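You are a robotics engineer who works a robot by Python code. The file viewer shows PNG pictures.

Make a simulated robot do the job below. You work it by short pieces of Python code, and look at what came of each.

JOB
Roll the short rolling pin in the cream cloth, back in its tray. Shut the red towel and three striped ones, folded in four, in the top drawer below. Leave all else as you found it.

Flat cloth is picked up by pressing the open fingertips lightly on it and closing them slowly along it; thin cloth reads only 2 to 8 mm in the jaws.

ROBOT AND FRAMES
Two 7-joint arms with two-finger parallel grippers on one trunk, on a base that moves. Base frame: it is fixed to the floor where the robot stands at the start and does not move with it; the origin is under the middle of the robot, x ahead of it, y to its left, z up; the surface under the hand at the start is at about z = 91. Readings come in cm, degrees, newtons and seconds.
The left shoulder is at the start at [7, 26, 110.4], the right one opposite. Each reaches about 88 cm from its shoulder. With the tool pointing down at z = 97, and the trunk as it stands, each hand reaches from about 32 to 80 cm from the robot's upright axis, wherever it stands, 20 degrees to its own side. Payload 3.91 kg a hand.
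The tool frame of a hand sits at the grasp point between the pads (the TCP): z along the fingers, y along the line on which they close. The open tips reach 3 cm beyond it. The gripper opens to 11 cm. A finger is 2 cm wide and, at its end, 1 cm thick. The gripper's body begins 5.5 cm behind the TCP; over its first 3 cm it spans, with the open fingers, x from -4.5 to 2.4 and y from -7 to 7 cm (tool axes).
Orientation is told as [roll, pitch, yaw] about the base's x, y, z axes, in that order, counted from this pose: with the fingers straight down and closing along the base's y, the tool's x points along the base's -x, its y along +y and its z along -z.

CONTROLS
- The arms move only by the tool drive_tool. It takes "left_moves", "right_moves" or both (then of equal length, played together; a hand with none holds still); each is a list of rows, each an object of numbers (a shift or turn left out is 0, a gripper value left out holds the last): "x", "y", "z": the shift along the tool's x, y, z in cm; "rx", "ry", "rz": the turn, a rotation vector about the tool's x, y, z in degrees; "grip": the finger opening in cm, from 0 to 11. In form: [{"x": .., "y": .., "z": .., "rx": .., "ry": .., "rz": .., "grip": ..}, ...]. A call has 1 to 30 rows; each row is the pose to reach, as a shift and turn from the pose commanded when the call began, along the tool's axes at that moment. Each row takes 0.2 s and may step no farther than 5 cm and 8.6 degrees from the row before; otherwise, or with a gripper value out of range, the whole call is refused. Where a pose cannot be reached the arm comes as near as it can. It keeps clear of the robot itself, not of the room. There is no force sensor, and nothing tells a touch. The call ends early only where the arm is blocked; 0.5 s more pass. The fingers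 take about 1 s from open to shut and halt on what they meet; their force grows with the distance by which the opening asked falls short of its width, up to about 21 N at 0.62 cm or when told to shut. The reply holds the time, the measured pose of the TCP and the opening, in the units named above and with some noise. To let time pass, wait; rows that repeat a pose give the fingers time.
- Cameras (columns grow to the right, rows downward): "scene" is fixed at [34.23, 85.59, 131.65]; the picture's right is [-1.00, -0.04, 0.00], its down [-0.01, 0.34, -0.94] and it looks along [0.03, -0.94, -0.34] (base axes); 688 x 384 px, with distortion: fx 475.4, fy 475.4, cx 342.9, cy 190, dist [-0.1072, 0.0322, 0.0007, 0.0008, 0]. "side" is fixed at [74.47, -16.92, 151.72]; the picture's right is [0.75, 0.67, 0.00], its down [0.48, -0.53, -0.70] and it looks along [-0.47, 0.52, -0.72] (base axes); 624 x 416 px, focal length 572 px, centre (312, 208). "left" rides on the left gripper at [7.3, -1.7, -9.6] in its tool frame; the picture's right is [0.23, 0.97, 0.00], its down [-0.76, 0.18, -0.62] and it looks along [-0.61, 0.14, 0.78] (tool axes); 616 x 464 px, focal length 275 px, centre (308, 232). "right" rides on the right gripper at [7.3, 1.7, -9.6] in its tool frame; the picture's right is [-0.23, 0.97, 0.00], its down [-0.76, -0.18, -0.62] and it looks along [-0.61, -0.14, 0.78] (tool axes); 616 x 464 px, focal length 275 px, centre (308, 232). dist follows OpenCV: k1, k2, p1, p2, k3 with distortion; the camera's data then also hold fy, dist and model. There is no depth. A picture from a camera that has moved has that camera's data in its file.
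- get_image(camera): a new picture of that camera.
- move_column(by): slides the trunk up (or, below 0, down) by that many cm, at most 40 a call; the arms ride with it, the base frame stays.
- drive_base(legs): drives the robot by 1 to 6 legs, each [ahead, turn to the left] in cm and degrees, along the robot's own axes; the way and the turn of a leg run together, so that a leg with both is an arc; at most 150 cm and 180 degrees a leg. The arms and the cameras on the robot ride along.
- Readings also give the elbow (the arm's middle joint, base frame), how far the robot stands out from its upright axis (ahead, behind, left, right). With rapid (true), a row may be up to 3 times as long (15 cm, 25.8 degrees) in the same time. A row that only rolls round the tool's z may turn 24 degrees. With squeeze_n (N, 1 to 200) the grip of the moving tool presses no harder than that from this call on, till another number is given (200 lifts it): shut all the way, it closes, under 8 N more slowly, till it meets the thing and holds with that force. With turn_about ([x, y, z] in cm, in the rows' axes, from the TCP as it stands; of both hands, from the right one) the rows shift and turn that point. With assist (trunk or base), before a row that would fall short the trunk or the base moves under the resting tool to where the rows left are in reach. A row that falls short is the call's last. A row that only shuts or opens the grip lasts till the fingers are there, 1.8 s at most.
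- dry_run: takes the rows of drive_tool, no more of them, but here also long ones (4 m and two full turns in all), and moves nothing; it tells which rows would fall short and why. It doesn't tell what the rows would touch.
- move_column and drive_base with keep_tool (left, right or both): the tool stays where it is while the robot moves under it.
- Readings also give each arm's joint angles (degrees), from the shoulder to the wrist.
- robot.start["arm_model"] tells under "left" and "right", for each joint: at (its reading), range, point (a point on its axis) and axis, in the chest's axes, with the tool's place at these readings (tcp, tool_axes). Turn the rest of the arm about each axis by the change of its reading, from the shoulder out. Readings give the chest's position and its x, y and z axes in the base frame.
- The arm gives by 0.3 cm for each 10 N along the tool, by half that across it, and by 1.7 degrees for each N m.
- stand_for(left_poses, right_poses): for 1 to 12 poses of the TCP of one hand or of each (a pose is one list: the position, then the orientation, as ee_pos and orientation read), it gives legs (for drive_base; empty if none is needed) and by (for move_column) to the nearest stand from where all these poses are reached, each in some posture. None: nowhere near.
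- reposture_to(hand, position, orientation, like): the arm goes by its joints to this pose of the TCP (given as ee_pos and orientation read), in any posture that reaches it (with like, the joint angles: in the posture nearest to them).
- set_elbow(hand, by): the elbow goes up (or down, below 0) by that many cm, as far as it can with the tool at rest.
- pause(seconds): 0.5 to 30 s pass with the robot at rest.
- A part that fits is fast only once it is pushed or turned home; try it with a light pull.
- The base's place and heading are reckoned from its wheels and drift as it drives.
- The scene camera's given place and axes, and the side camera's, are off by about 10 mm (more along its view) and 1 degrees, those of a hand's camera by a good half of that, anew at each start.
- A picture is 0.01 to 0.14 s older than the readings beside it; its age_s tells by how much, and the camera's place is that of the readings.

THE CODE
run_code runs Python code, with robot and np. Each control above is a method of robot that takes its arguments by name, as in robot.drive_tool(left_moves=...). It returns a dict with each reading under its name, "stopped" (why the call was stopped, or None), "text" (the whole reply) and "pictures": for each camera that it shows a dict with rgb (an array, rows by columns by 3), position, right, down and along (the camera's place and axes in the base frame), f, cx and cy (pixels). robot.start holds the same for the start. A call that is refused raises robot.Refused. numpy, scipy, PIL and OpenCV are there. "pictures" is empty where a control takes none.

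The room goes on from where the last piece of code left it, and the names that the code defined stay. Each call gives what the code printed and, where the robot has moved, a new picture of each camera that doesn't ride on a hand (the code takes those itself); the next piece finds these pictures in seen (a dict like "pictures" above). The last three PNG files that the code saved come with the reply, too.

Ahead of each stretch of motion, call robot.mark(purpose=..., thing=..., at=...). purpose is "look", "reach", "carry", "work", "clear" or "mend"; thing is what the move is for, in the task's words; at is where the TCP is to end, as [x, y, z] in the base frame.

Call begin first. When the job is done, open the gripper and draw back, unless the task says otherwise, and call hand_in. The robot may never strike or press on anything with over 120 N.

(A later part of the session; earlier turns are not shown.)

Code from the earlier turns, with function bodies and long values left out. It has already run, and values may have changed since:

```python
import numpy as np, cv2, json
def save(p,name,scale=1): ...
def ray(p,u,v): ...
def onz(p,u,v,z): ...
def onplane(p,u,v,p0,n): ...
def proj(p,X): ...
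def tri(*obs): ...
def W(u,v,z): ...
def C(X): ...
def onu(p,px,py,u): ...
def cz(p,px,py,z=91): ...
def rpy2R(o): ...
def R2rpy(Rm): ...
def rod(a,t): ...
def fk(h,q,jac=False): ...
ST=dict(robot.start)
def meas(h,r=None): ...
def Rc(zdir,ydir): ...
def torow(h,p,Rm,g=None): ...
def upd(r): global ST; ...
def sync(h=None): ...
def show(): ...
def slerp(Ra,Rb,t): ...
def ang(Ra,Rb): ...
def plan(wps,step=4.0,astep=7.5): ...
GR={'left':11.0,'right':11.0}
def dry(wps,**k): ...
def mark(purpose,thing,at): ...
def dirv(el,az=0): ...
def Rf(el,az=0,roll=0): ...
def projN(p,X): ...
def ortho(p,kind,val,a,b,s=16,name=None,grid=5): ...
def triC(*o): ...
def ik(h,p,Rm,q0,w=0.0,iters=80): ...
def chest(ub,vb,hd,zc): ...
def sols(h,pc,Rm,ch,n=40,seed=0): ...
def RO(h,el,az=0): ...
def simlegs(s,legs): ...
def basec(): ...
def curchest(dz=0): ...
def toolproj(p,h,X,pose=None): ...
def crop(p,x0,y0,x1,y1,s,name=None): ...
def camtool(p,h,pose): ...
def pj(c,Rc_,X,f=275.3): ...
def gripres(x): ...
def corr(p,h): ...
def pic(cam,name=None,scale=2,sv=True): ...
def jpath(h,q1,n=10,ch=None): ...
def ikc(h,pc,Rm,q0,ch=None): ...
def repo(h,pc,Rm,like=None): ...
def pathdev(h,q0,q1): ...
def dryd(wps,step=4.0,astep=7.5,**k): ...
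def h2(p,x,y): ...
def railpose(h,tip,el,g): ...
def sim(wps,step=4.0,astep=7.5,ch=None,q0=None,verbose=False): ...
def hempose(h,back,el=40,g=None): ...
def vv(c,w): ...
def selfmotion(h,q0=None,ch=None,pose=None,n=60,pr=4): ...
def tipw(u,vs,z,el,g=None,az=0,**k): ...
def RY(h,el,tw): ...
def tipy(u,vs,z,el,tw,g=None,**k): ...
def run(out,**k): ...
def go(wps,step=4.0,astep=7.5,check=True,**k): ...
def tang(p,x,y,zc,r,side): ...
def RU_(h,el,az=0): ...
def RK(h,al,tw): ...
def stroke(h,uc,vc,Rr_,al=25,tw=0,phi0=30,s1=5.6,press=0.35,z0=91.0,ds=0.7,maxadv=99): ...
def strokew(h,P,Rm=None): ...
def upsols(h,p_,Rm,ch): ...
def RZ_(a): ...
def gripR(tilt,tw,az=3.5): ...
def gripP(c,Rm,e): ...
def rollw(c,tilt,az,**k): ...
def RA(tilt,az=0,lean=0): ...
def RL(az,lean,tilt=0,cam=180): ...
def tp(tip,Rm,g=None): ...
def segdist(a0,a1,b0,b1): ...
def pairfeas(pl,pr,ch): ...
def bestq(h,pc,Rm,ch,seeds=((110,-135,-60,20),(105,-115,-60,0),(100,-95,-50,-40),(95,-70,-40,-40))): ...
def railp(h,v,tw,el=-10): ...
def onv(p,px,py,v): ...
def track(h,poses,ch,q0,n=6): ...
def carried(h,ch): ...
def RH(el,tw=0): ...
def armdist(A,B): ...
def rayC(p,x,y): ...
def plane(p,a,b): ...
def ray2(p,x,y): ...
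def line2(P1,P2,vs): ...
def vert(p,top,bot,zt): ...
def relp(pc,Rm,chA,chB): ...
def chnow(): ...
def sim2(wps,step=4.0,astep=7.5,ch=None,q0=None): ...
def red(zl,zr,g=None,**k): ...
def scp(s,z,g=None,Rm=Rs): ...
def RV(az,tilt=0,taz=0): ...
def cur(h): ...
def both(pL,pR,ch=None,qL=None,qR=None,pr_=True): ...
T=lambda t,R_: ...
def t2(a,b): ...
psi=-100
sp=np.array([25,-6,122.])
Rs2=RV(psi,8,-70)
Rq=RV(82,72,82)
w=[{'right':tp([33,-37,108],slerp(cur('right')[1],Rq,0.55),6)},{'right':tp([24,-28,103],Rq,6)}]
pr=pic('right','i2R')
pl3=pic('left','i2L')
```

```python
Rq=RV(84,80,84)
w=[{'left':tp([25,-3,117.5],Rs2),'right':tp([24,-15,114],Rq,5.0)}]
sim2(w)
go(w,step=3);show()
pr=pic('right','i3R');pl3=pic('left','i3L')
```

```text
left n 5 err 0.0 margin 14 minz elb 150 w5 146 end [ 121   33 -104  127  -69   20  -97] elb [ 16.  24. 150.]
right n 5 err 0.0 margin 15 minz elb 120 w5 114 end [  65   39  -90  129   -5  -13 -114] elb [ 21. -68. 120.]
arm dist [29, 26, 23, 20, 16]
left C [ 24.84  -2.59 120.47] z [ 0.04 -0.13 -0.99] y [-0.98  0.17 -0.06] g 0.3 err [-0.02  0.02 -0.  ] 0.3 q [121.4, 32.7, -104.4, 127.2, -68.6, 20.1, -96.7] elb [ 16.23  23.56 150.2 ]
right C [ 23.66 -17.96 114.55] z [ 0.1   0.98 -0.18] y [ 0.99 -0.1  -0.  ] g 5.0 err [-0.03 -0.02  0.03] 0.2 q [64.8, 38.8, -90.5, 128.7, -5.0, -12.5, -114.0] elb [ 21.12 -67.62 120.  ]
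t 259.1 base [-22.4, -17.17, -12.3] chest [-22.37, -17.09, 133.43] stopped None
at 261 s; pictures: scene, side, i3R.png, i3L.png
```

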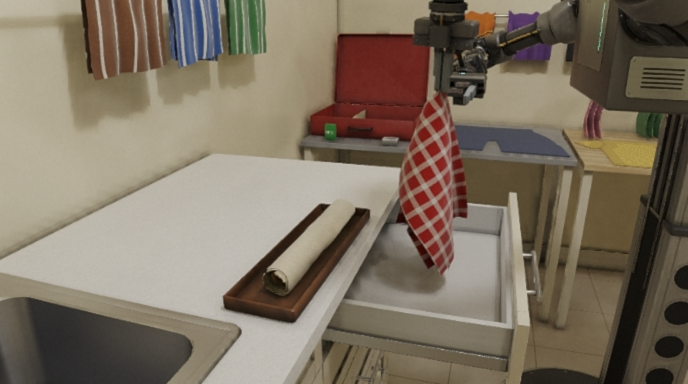

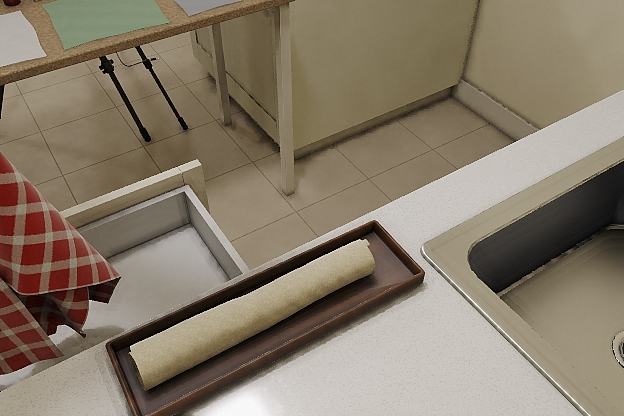

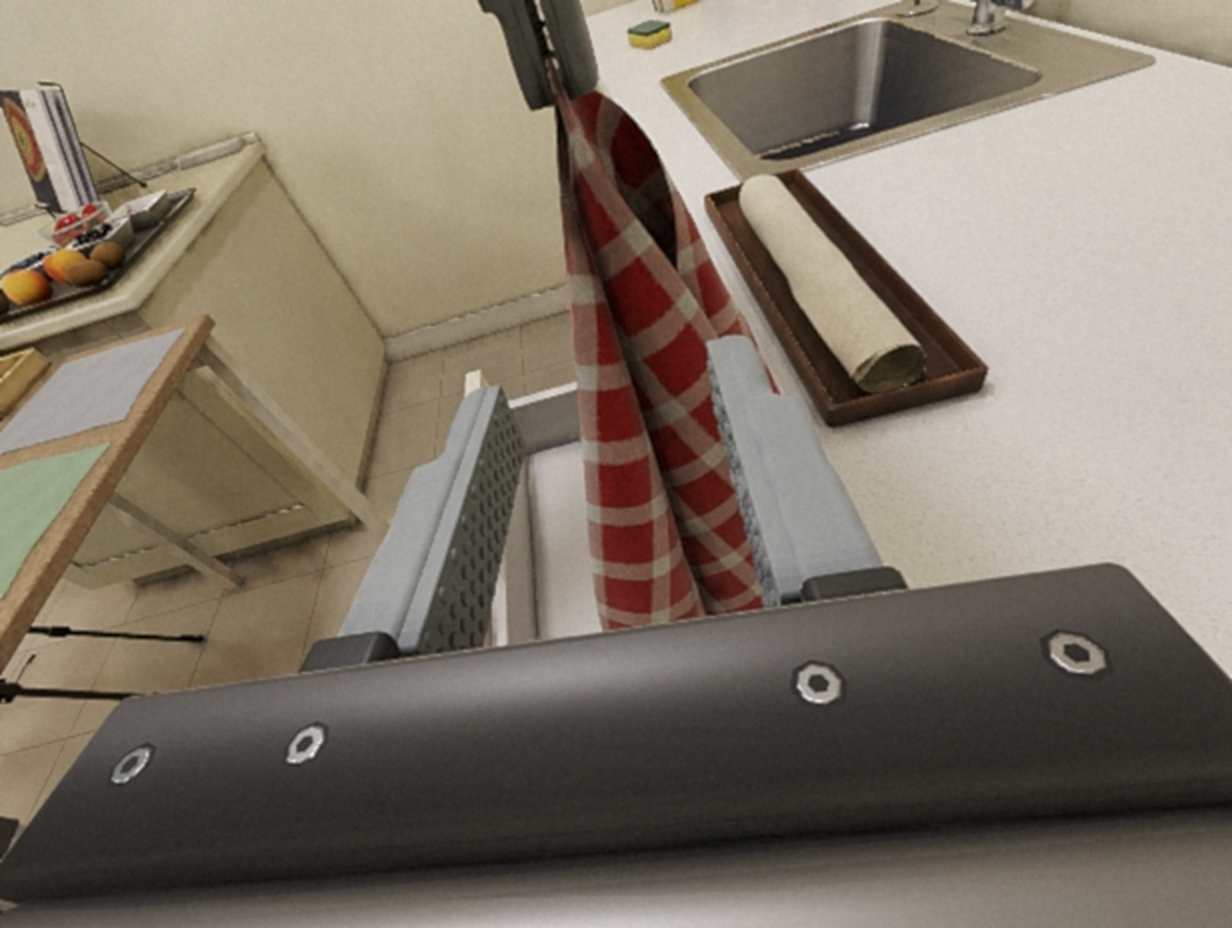

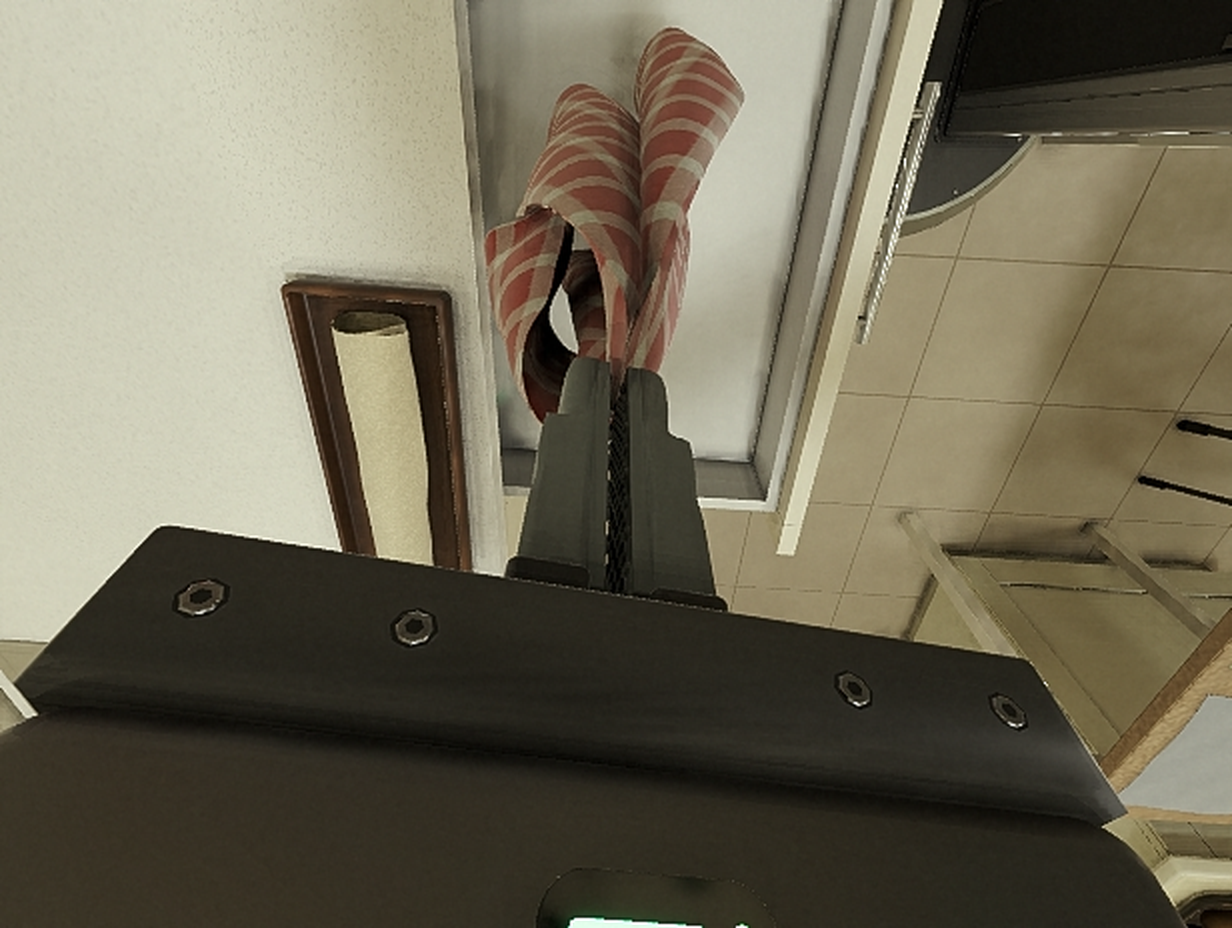

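```python
crop(pr,250,10,390,220,6,'k1')
def epi(pa,xy,pb,ts):
    o,d=ray2(pa,xy[0]*2,xy[1]*2);out=[]
    for t in ts:
        X=o+t*d;mx,my=projN(pb,W(*X)[None,None]);out.append((X.round(1).tolist(),round(float(mx[0,0])),round(float(my[0,0]))))
    return out
for n,xy in (('far s1',(302,129)),('far s2',(284,108)),('near s1',(328,134)),('near s2',(338,104)),('near s3',(350,85))):
    print(n);[print('   ',x) for x in epi(pl3,xy,pr,np.arange(14,27,1.5))]
```

```text
far s1
    ([25.5, -6.3, 117.3], 299, 58)
    ([25.6, -6.0, 115.8], 305, 81)
    ([25.6, -5.8, 114.4], 310, 101)
    ([25.7, -5.5, 112.9], 315, 118)
    ([25.8, -5.2, 111.4], 319, 134)
    ([25.8, -4.9, 110.0], 323, 147)
    ([25.9, -4.7, 108.5], 326, 160)
    ([26.0, -4.4, 107.0], 329, 171)
    ([26.1, -4.1, 105.5], 332, 181)
far s2
    ([26.4, -7.2, 117.3], 315, 59)
    ([26.5, -7.0, 115.8], 322, 83)
    ([26.7, -6.8, 114.3], 328, 103)
    ([26.9, -6.6, 112.8], 333, 122)
    ([27.0, -6.4, 111.3], 338, 138)
    ([27.2, -6.2, 109.9], 342, 152)
    ([27.4, -6.1, 108.4], 345, 165)
    ([27.5, -5.9, 106.9], 349, 177)
    ([27.7, -5.7, 105.4], 352, 188)
near s1
    ([24.2, -6.2, 117.3], 279, 63)
    ([24.2, -5.9, 115.9], 285, 86)
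    ([24.1, -5.6, 114.4], 289, 105)
    ([24.0, -5.3, 112.9], 293, 123)
    ([24.0, -5.0, 111.5], 297, 138)
    ([23.9, -4.7, 110.0], 300, 152)
    ([23.9, -4.4, 108.5], 303, 164)
    ([23.8, -4.1, 107.1], 306, 175)
    ([23.7, -3.9, 105.6], 308, 185)
near s2
    ([23.9, -7.5, 117.2], 276, 75)
    ([23.8, -7.3, 115.7], 282, 99)
    ([23.7, -7.2, 114.2], 287, 120)
    ([23.6, -7.0, 112.7], 291, 139)
    ([23.5, -6.9, 111.2], 295, 155)
    ([23.4, -6.7, 109.7], 298, 170)
    ([23.3, -6.6, 108.2], 301, 183)
    ([23.2, -6.4, 106.7], 304, 195)
    ([23.1, -6.3, 105.3], 306, 206)
near s3
    ([23.5, -8.3, 117.1], 270, 82)
    ([23.3, -8.2, 115.7], 276, 107)
    ([23.2, -8.2, 114.2], 280, 129)
    ([23.0, -8.1, 112.7], 285, 149)
    ([22.9, -8.0, 111.2], 288, 166)
    ([22.7, -8.0, 109.7], 292, 181)
    ([22.6, -7.9, 108.2], 295, 195)
    ([22.4, -7.8, 106.7], 298, 208)
    ([22.3, -7.8, 105.2], 300, 219)
at 261 s; pictures: k1.png
```

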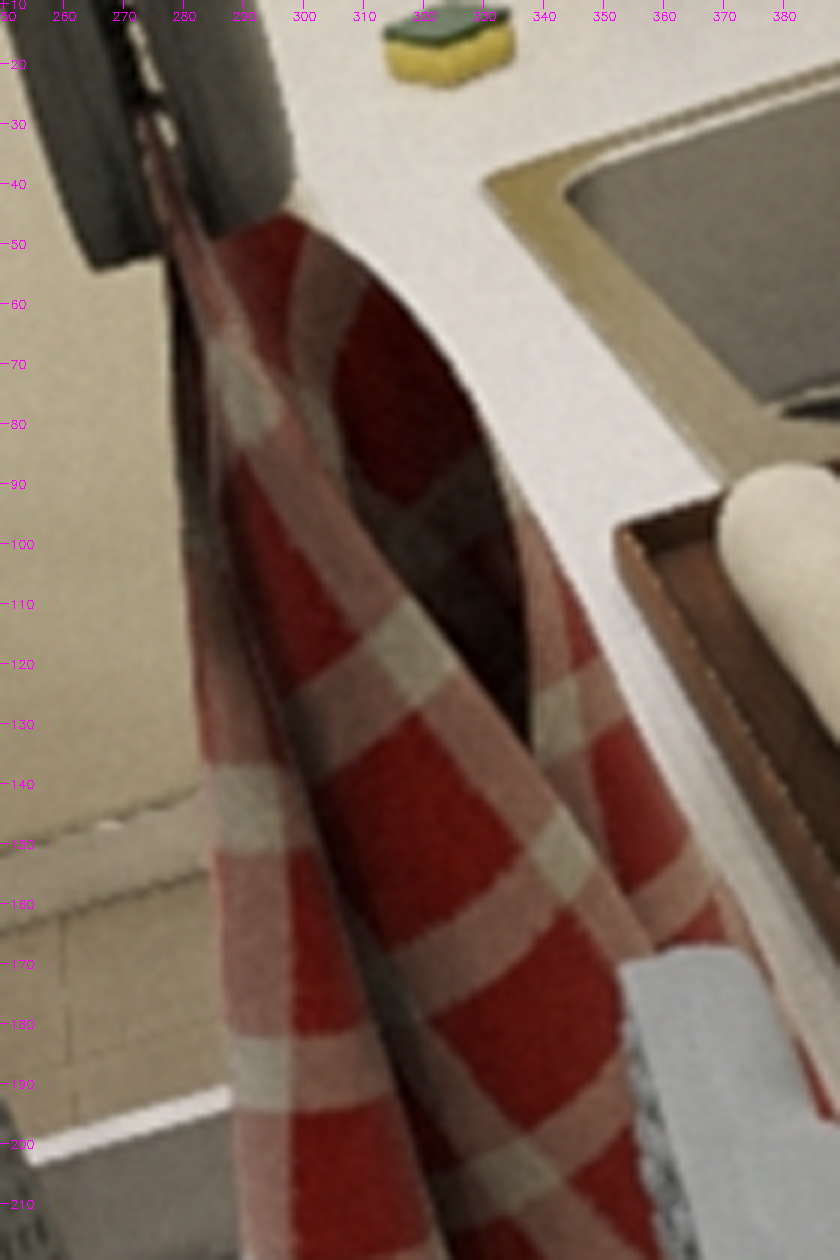

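```python
Rq=RV(82,82,82)
w=[{'right':tp([24.9,-2.2,114.8],Rq,4.2),'step':2.5}]
print(dryd(w));go(w)
pr=pic('right','i4R')
go([{'right':(None,None,1.0),'n':1}])
r=upd(robot.drive_tool(right_moves=[{'grip':0}],squeeze_n=1.5));GR['right']=0;show()
pr=pic('right','i5R');pl3=pic('left','i5L')
```

```text
(6, 'every row is in reach')
left C [ 24.77  -2.57 120.51] z [ 0.05 -0.13 -0.99] y [-0.98  0.17 -0.07] g 0.33 err [-0.08  0.03  0.04] 0.2 q [121.5, 33.0, -104.2, 127.6, -68.4, 19.7, -96.3] elb [ 16.17  23.75 150.2 ]
right C [ 24.43  -5.23 115.26] z [ 0.14  0.98 -0.14] y [ 0.99 -0.14  0.  ] g 0.37 err [-0.06 -0.09  0.04] 0.1 q [64.0, 18.0, -89.2, 116.8, -3.4, -22.6, -114.2] elb [ 25.15 -54.79 117.3 ]
t 267.1 base [-22.4, -17.17, -12.3] chest [-22.38, -17.09, 133.43] stopped None
at 269 s; pictures: scene, side, i4R.png, i5R.png, i5L.png
```

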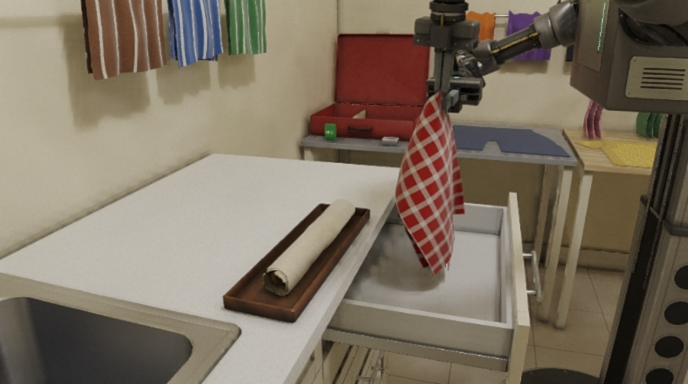

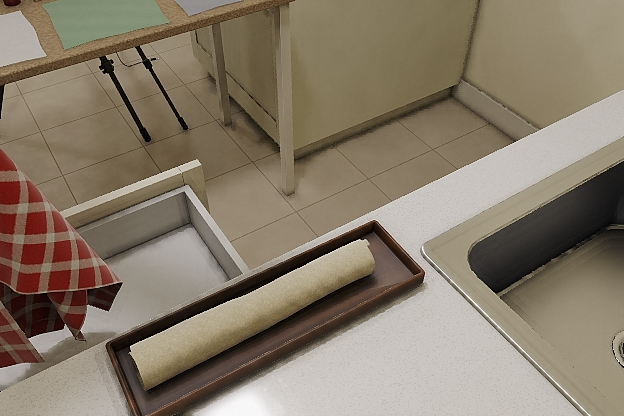

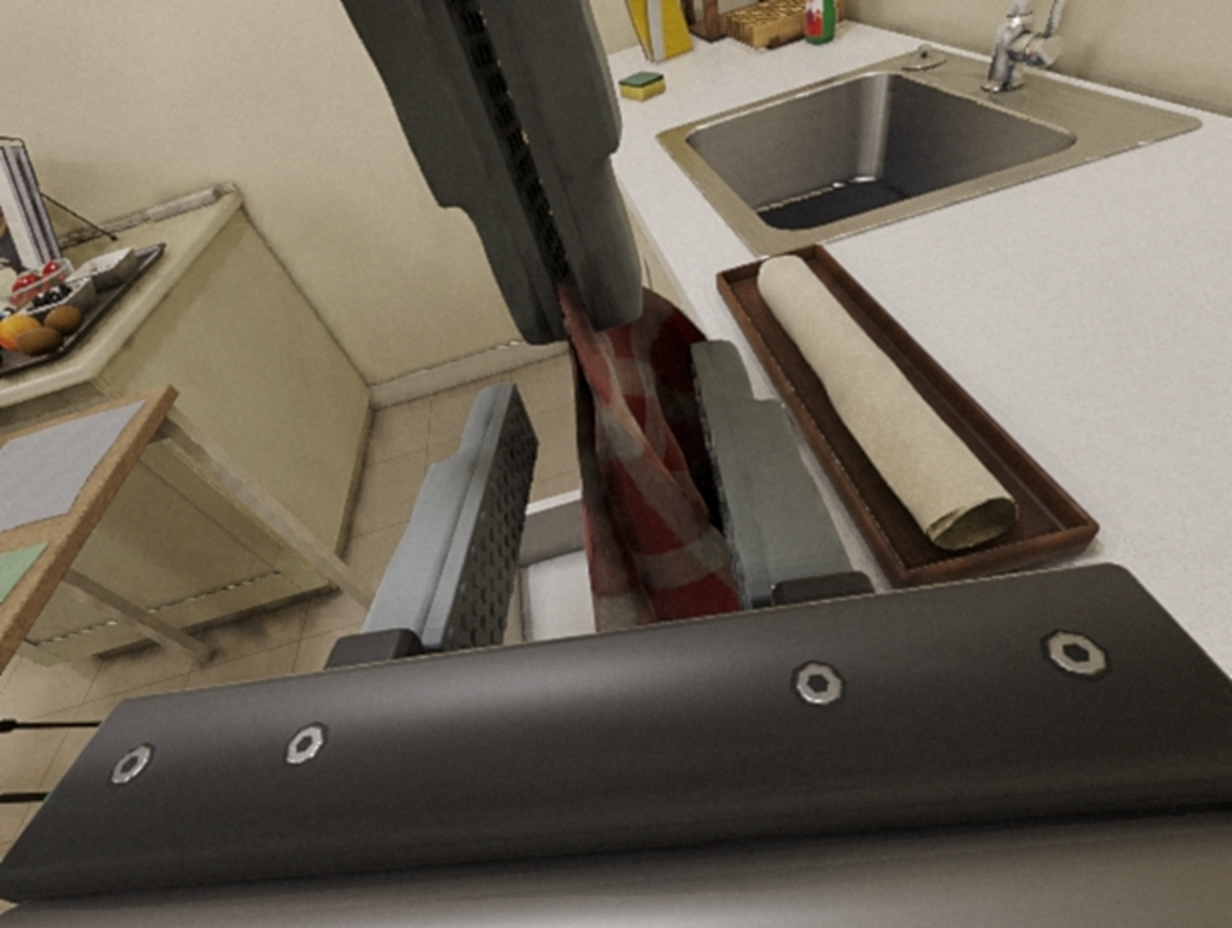

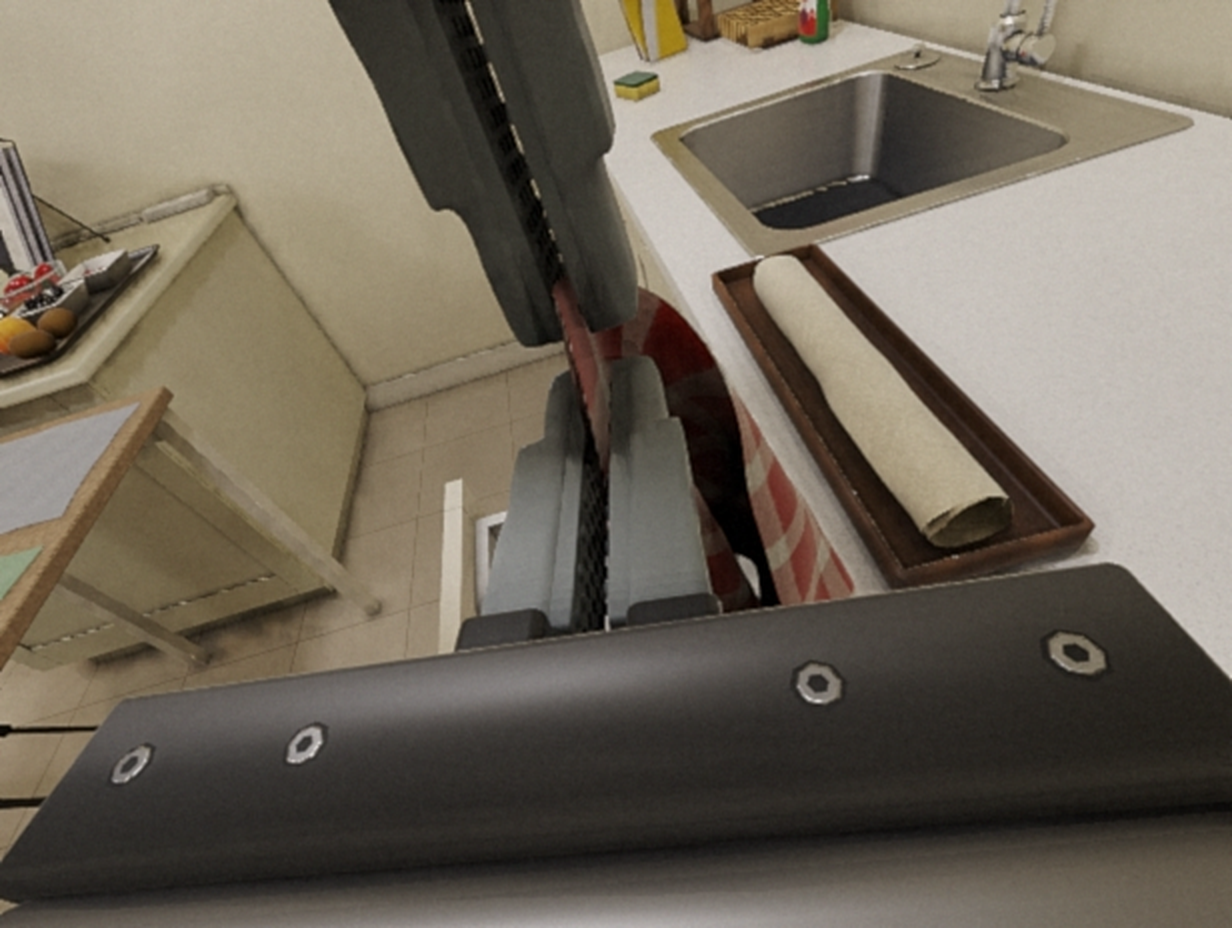

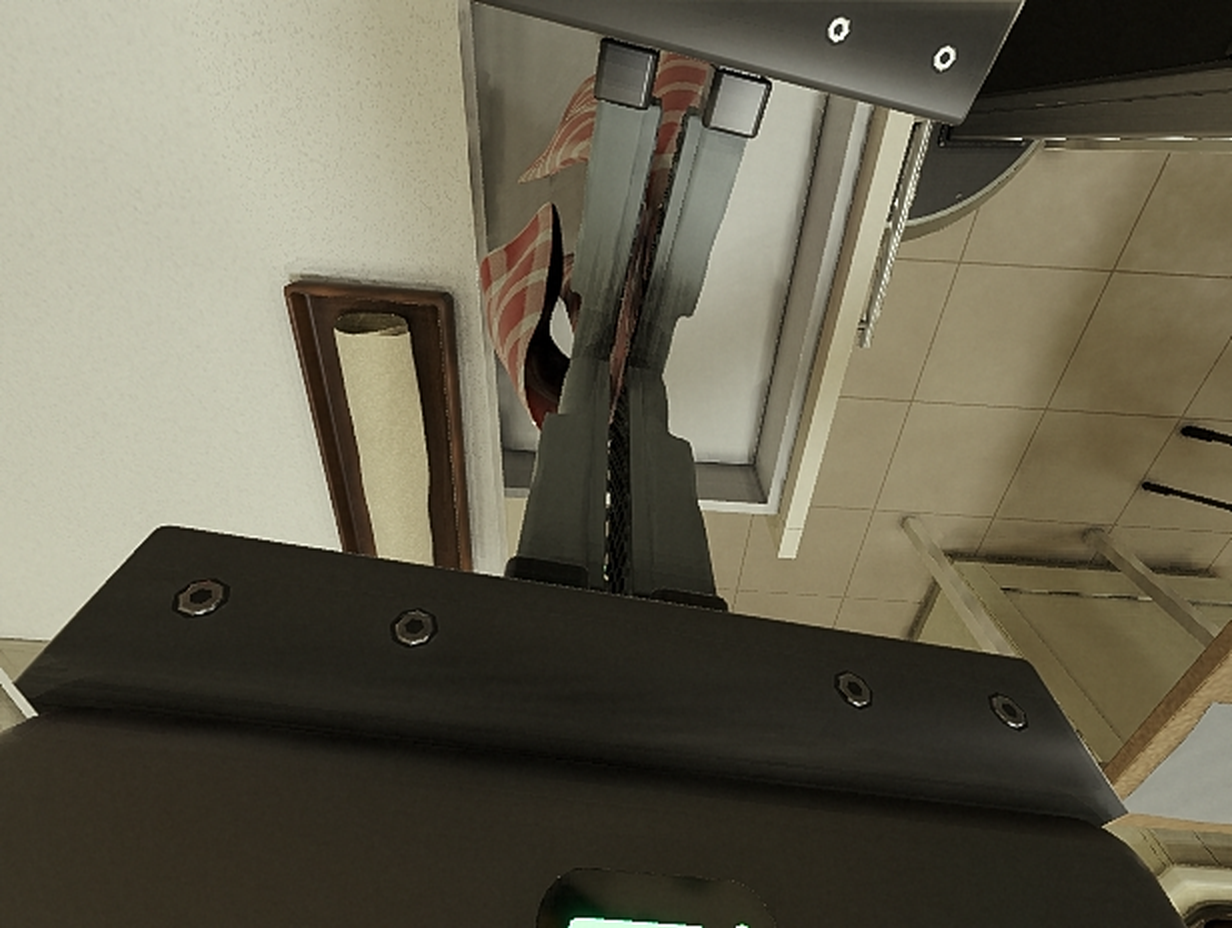

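```python
go([{'right':tp([24.85,-2.5,109],Rq),'step':1.0}]);show()
pr=pic('right','i6R');pl3=pic('left','i6L')
```

```text
left C [ 24.78  -2.56 120.37] z [ 0.05 -0.13 -0.99] y [-0.98  0.17 -0.07] g 0.3 err [-0.08  0.05 -0.1 ] 0.2 q [121.3, 33.0, -104.3, 127.7, -68.4, 19.3, -96.3] elb [ 16.2   23.65 150.1 ]
right C [ 24.29  -5.48 109.62] z [ 0.14  0.98 -0.14] y [ 0.99 -0.14 -0.  ] g 0.44 err [-0.15 -0.04  0.2 ] 0.2 q [57.1, 18.4, -91.5, 112.1, 1.1, -17.6, -122.6] elb [ 22.79 -55.23 113.3 ]
t 272.8 base [-22.4, -17.17, -12.3] chest [-22.39, -17.1, 133.43] stopped None
at 274 s; pictures: scene, side, i6R.png, i6L.png
```

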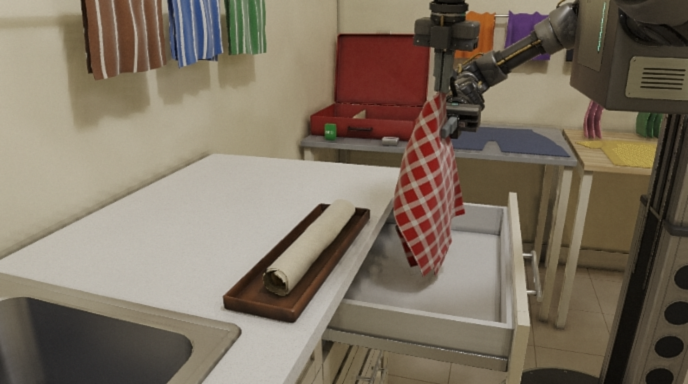

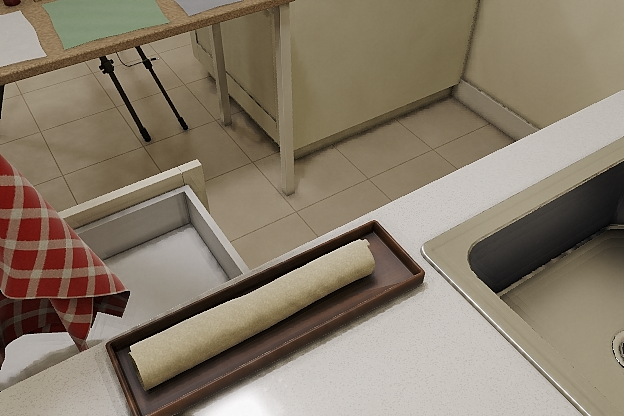

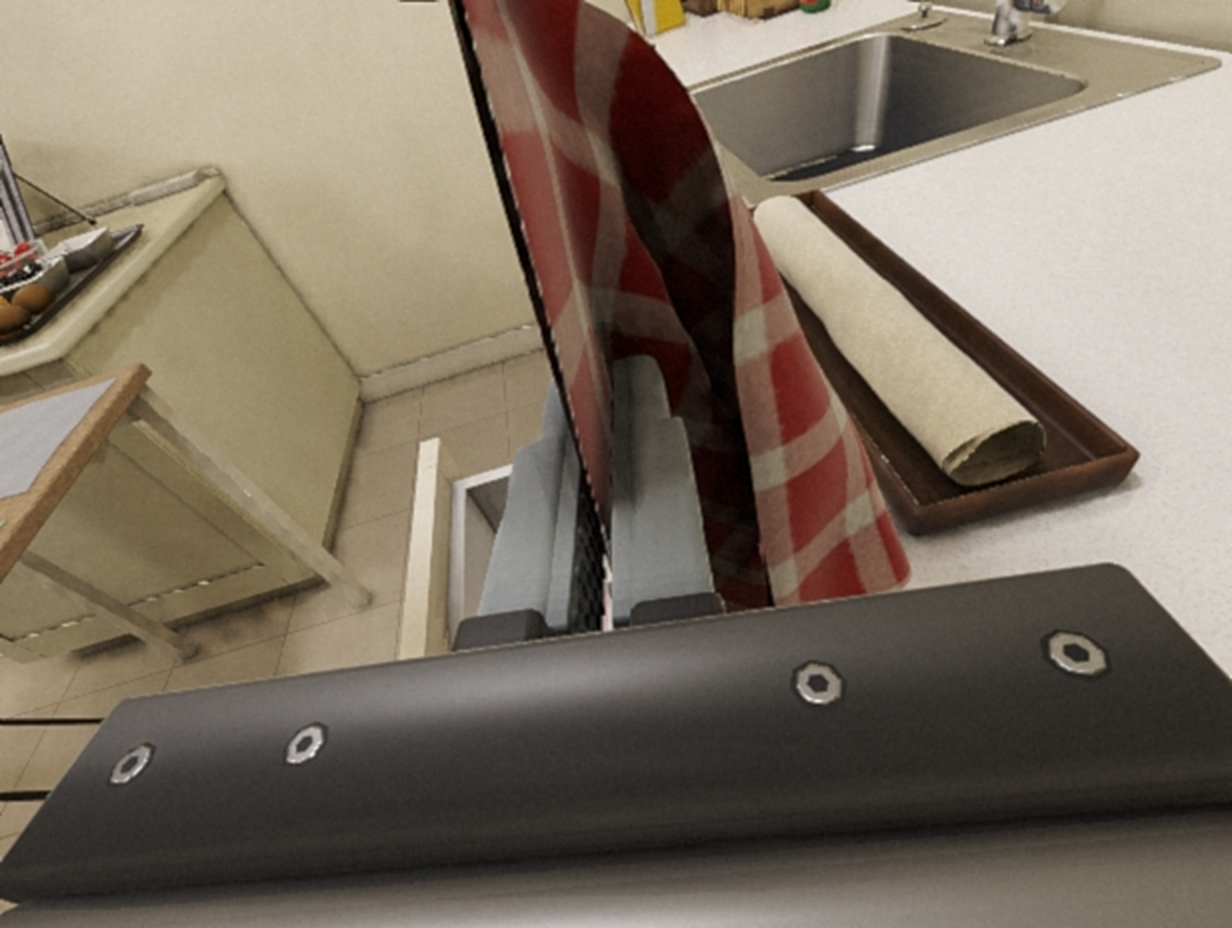

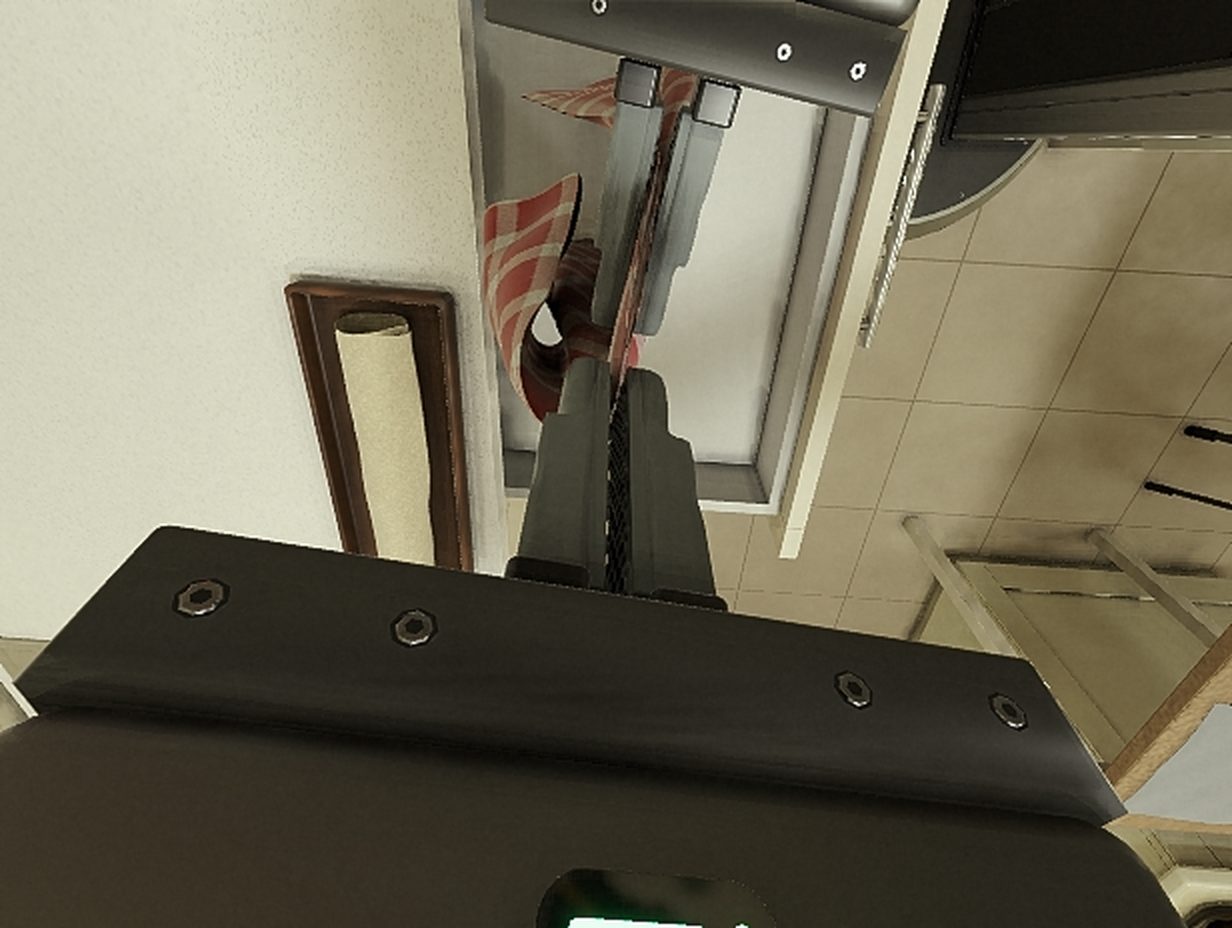

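```python
go([{'left':tp([25,-1,120.5],Rs2),'right':tp([24.6,-4.6,104.3],RV(82,74,82)),'step':0.8}]);show()
pr=pic('right','i7R');pl3=pic('left','i7L')
```

```text
left C [ 24.79  -0.59 123.4 ] z [ 0.05 -0.14 -0.99] y [-0.98  0.17 -0.07] g 0.3 err [-0.07  0.02 -0.07] 0.3 q [125.1, 36.2, -103.3, 126.6, -70.7, 24.6, -99.8] elb [ 14.07  25.35 151.4 ]
right C [ 24.15  -7.42 105.29] z [ 0.13  0.95 -0.27] y [ 0.99 -0.14 -0.  ] g 0.44 err [-0.05  0.03  0.16] 0.4 q [58.6, 20.3, -94.9, 111.9, -2.9, -19.2, -120.1] elb [ 23.01 -56.42 114.1 ]
t 275.7 base [-22.4, -17.17, -12.3] chest [-22.38, -17.09, 133.36] stopped None
at 278 s; pictures: scene, side, i7R.png, i7L.png
```

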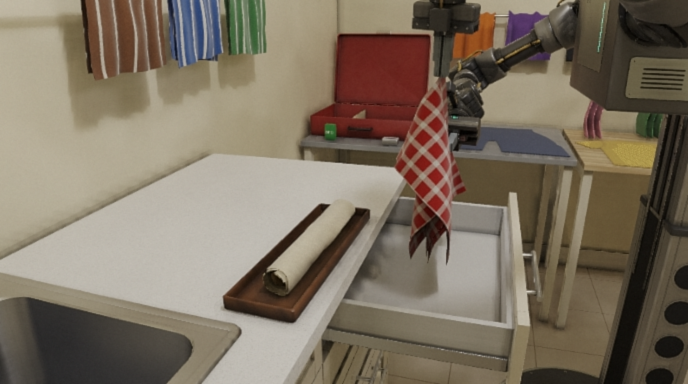

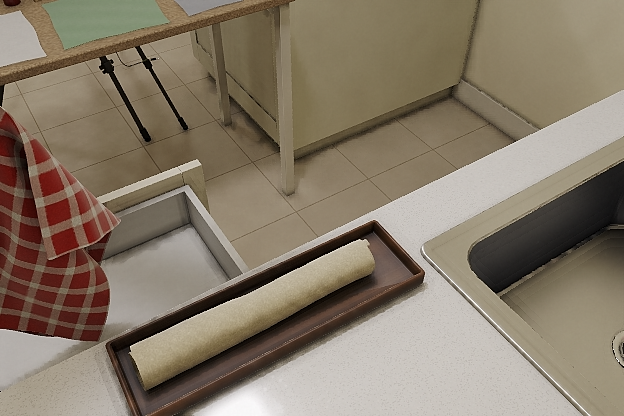

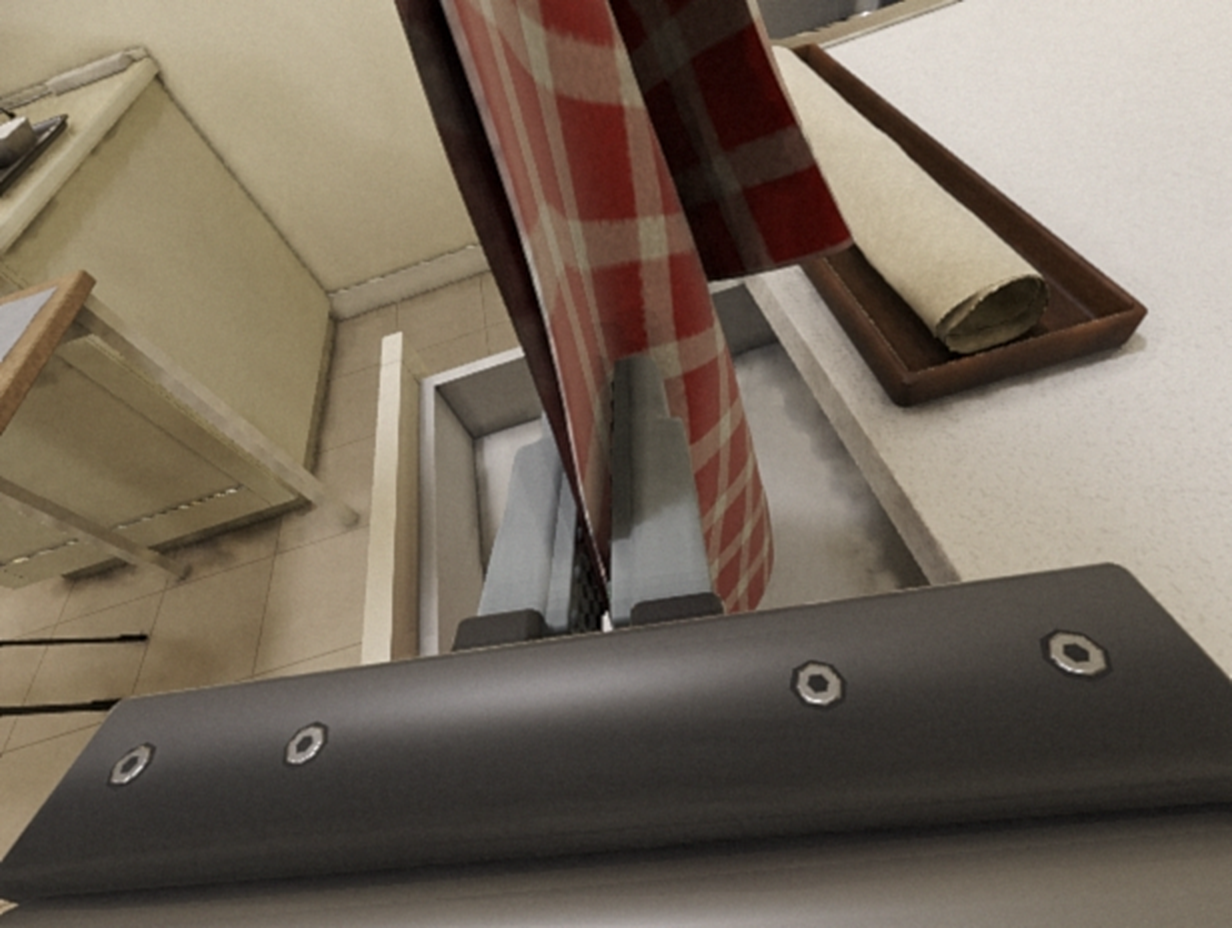

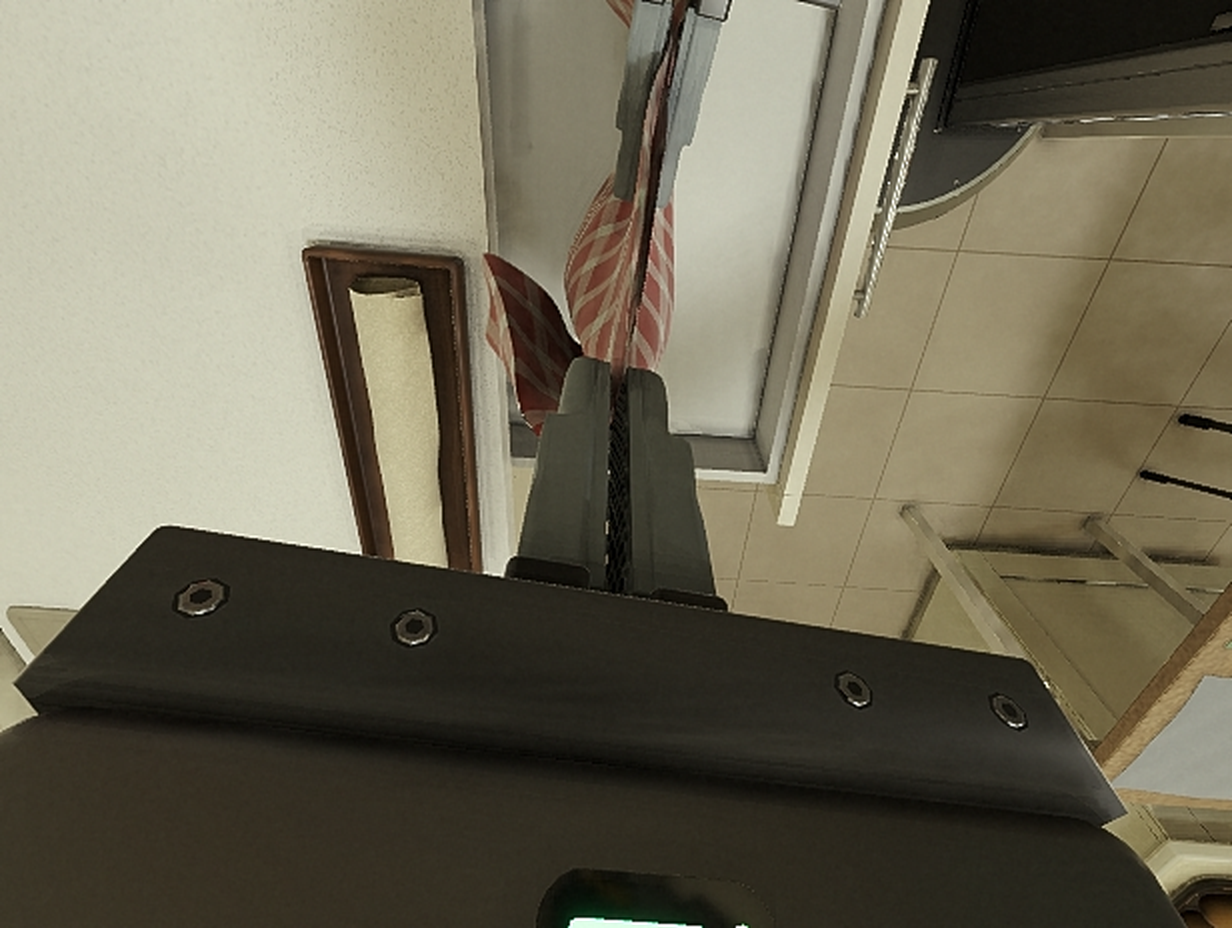

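```python
def strg(Lt,s,al,leanL,tiltR,psi=-92,n=1):
    e=dirv(0,psi);Lt=np.array(Lt,float)
    return {'left':tp(Lt,RV(psi,leanL,psi+8)),'right':(Lt+s*(np.sin(np.radians(al))*e+[0,0,-np.cos(np.radians(al))]),RV(psi+180,tiltR,psi+180),None),'n':n}
w=[strg(np.array([25,-1,120.5])*(1-t)+np.array([25,6,117])*t,16.5+10*t,23+32*t,8+20*t,74-36*t,-98+6*t) for t in np.linspace(0,1,11)[1:]]
sim2(w);go(w);show()
r=upd(robot.drive_tool(right_moves=[{'grip':0}],squeeze_n=200));print(ST['right_gripper_width'])
pr=pic('right','i8R');pl3=pic('left','i8L');crop(pic('scene','s7',sv=False),360,55,520,290,4,'k3')
```

```text
left n 10 err 0.0 margin 14 minz elb 142 w5 143 end [ 117   61 -106  124  -62   26 -114] elb [  6.  37. 142.]
right n 10 err 0.0 margin 28 minz elb 115 w5 112 end [  81   18 -102  116  -41  -19  -89] elb [ 28. -55. 127.]
arm dist [20, 21, 22, 23, 24, 25, 26, 27, 28, 29]
left C [ 24.81   7.42 119.62] z [ 0.05 -0.47 -0.88] y [-1.    0.02 -0.07] g 0.3 err [-0.04  0.02 -0.03] 0.3 q [117.4, 60.8, -106.0, 124.4, -61.3, 25.2, -113.5] elb [  5.58  36.6  142.4 ]
right C [ 24.16 -15.65 101.82] z [ 0.02  0.61 -0.79] y [ 1.   -0.03  0.  ] g 0.48 err [-0.08  0.04  0.02] 0.3 q [80.7, 18.3, -101.3, 115.8, -41.7, -18.7, -89.3] elb [ 28.19 -54.89 126.9 ]
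t 282.1 base [-22.4, -17.17, -12.3] chest [-22.38, -17.0, 133.47] stopped None
0.37
at 283 s; pictures: scene, side, i8R.png, i8L.png, k3.png
```

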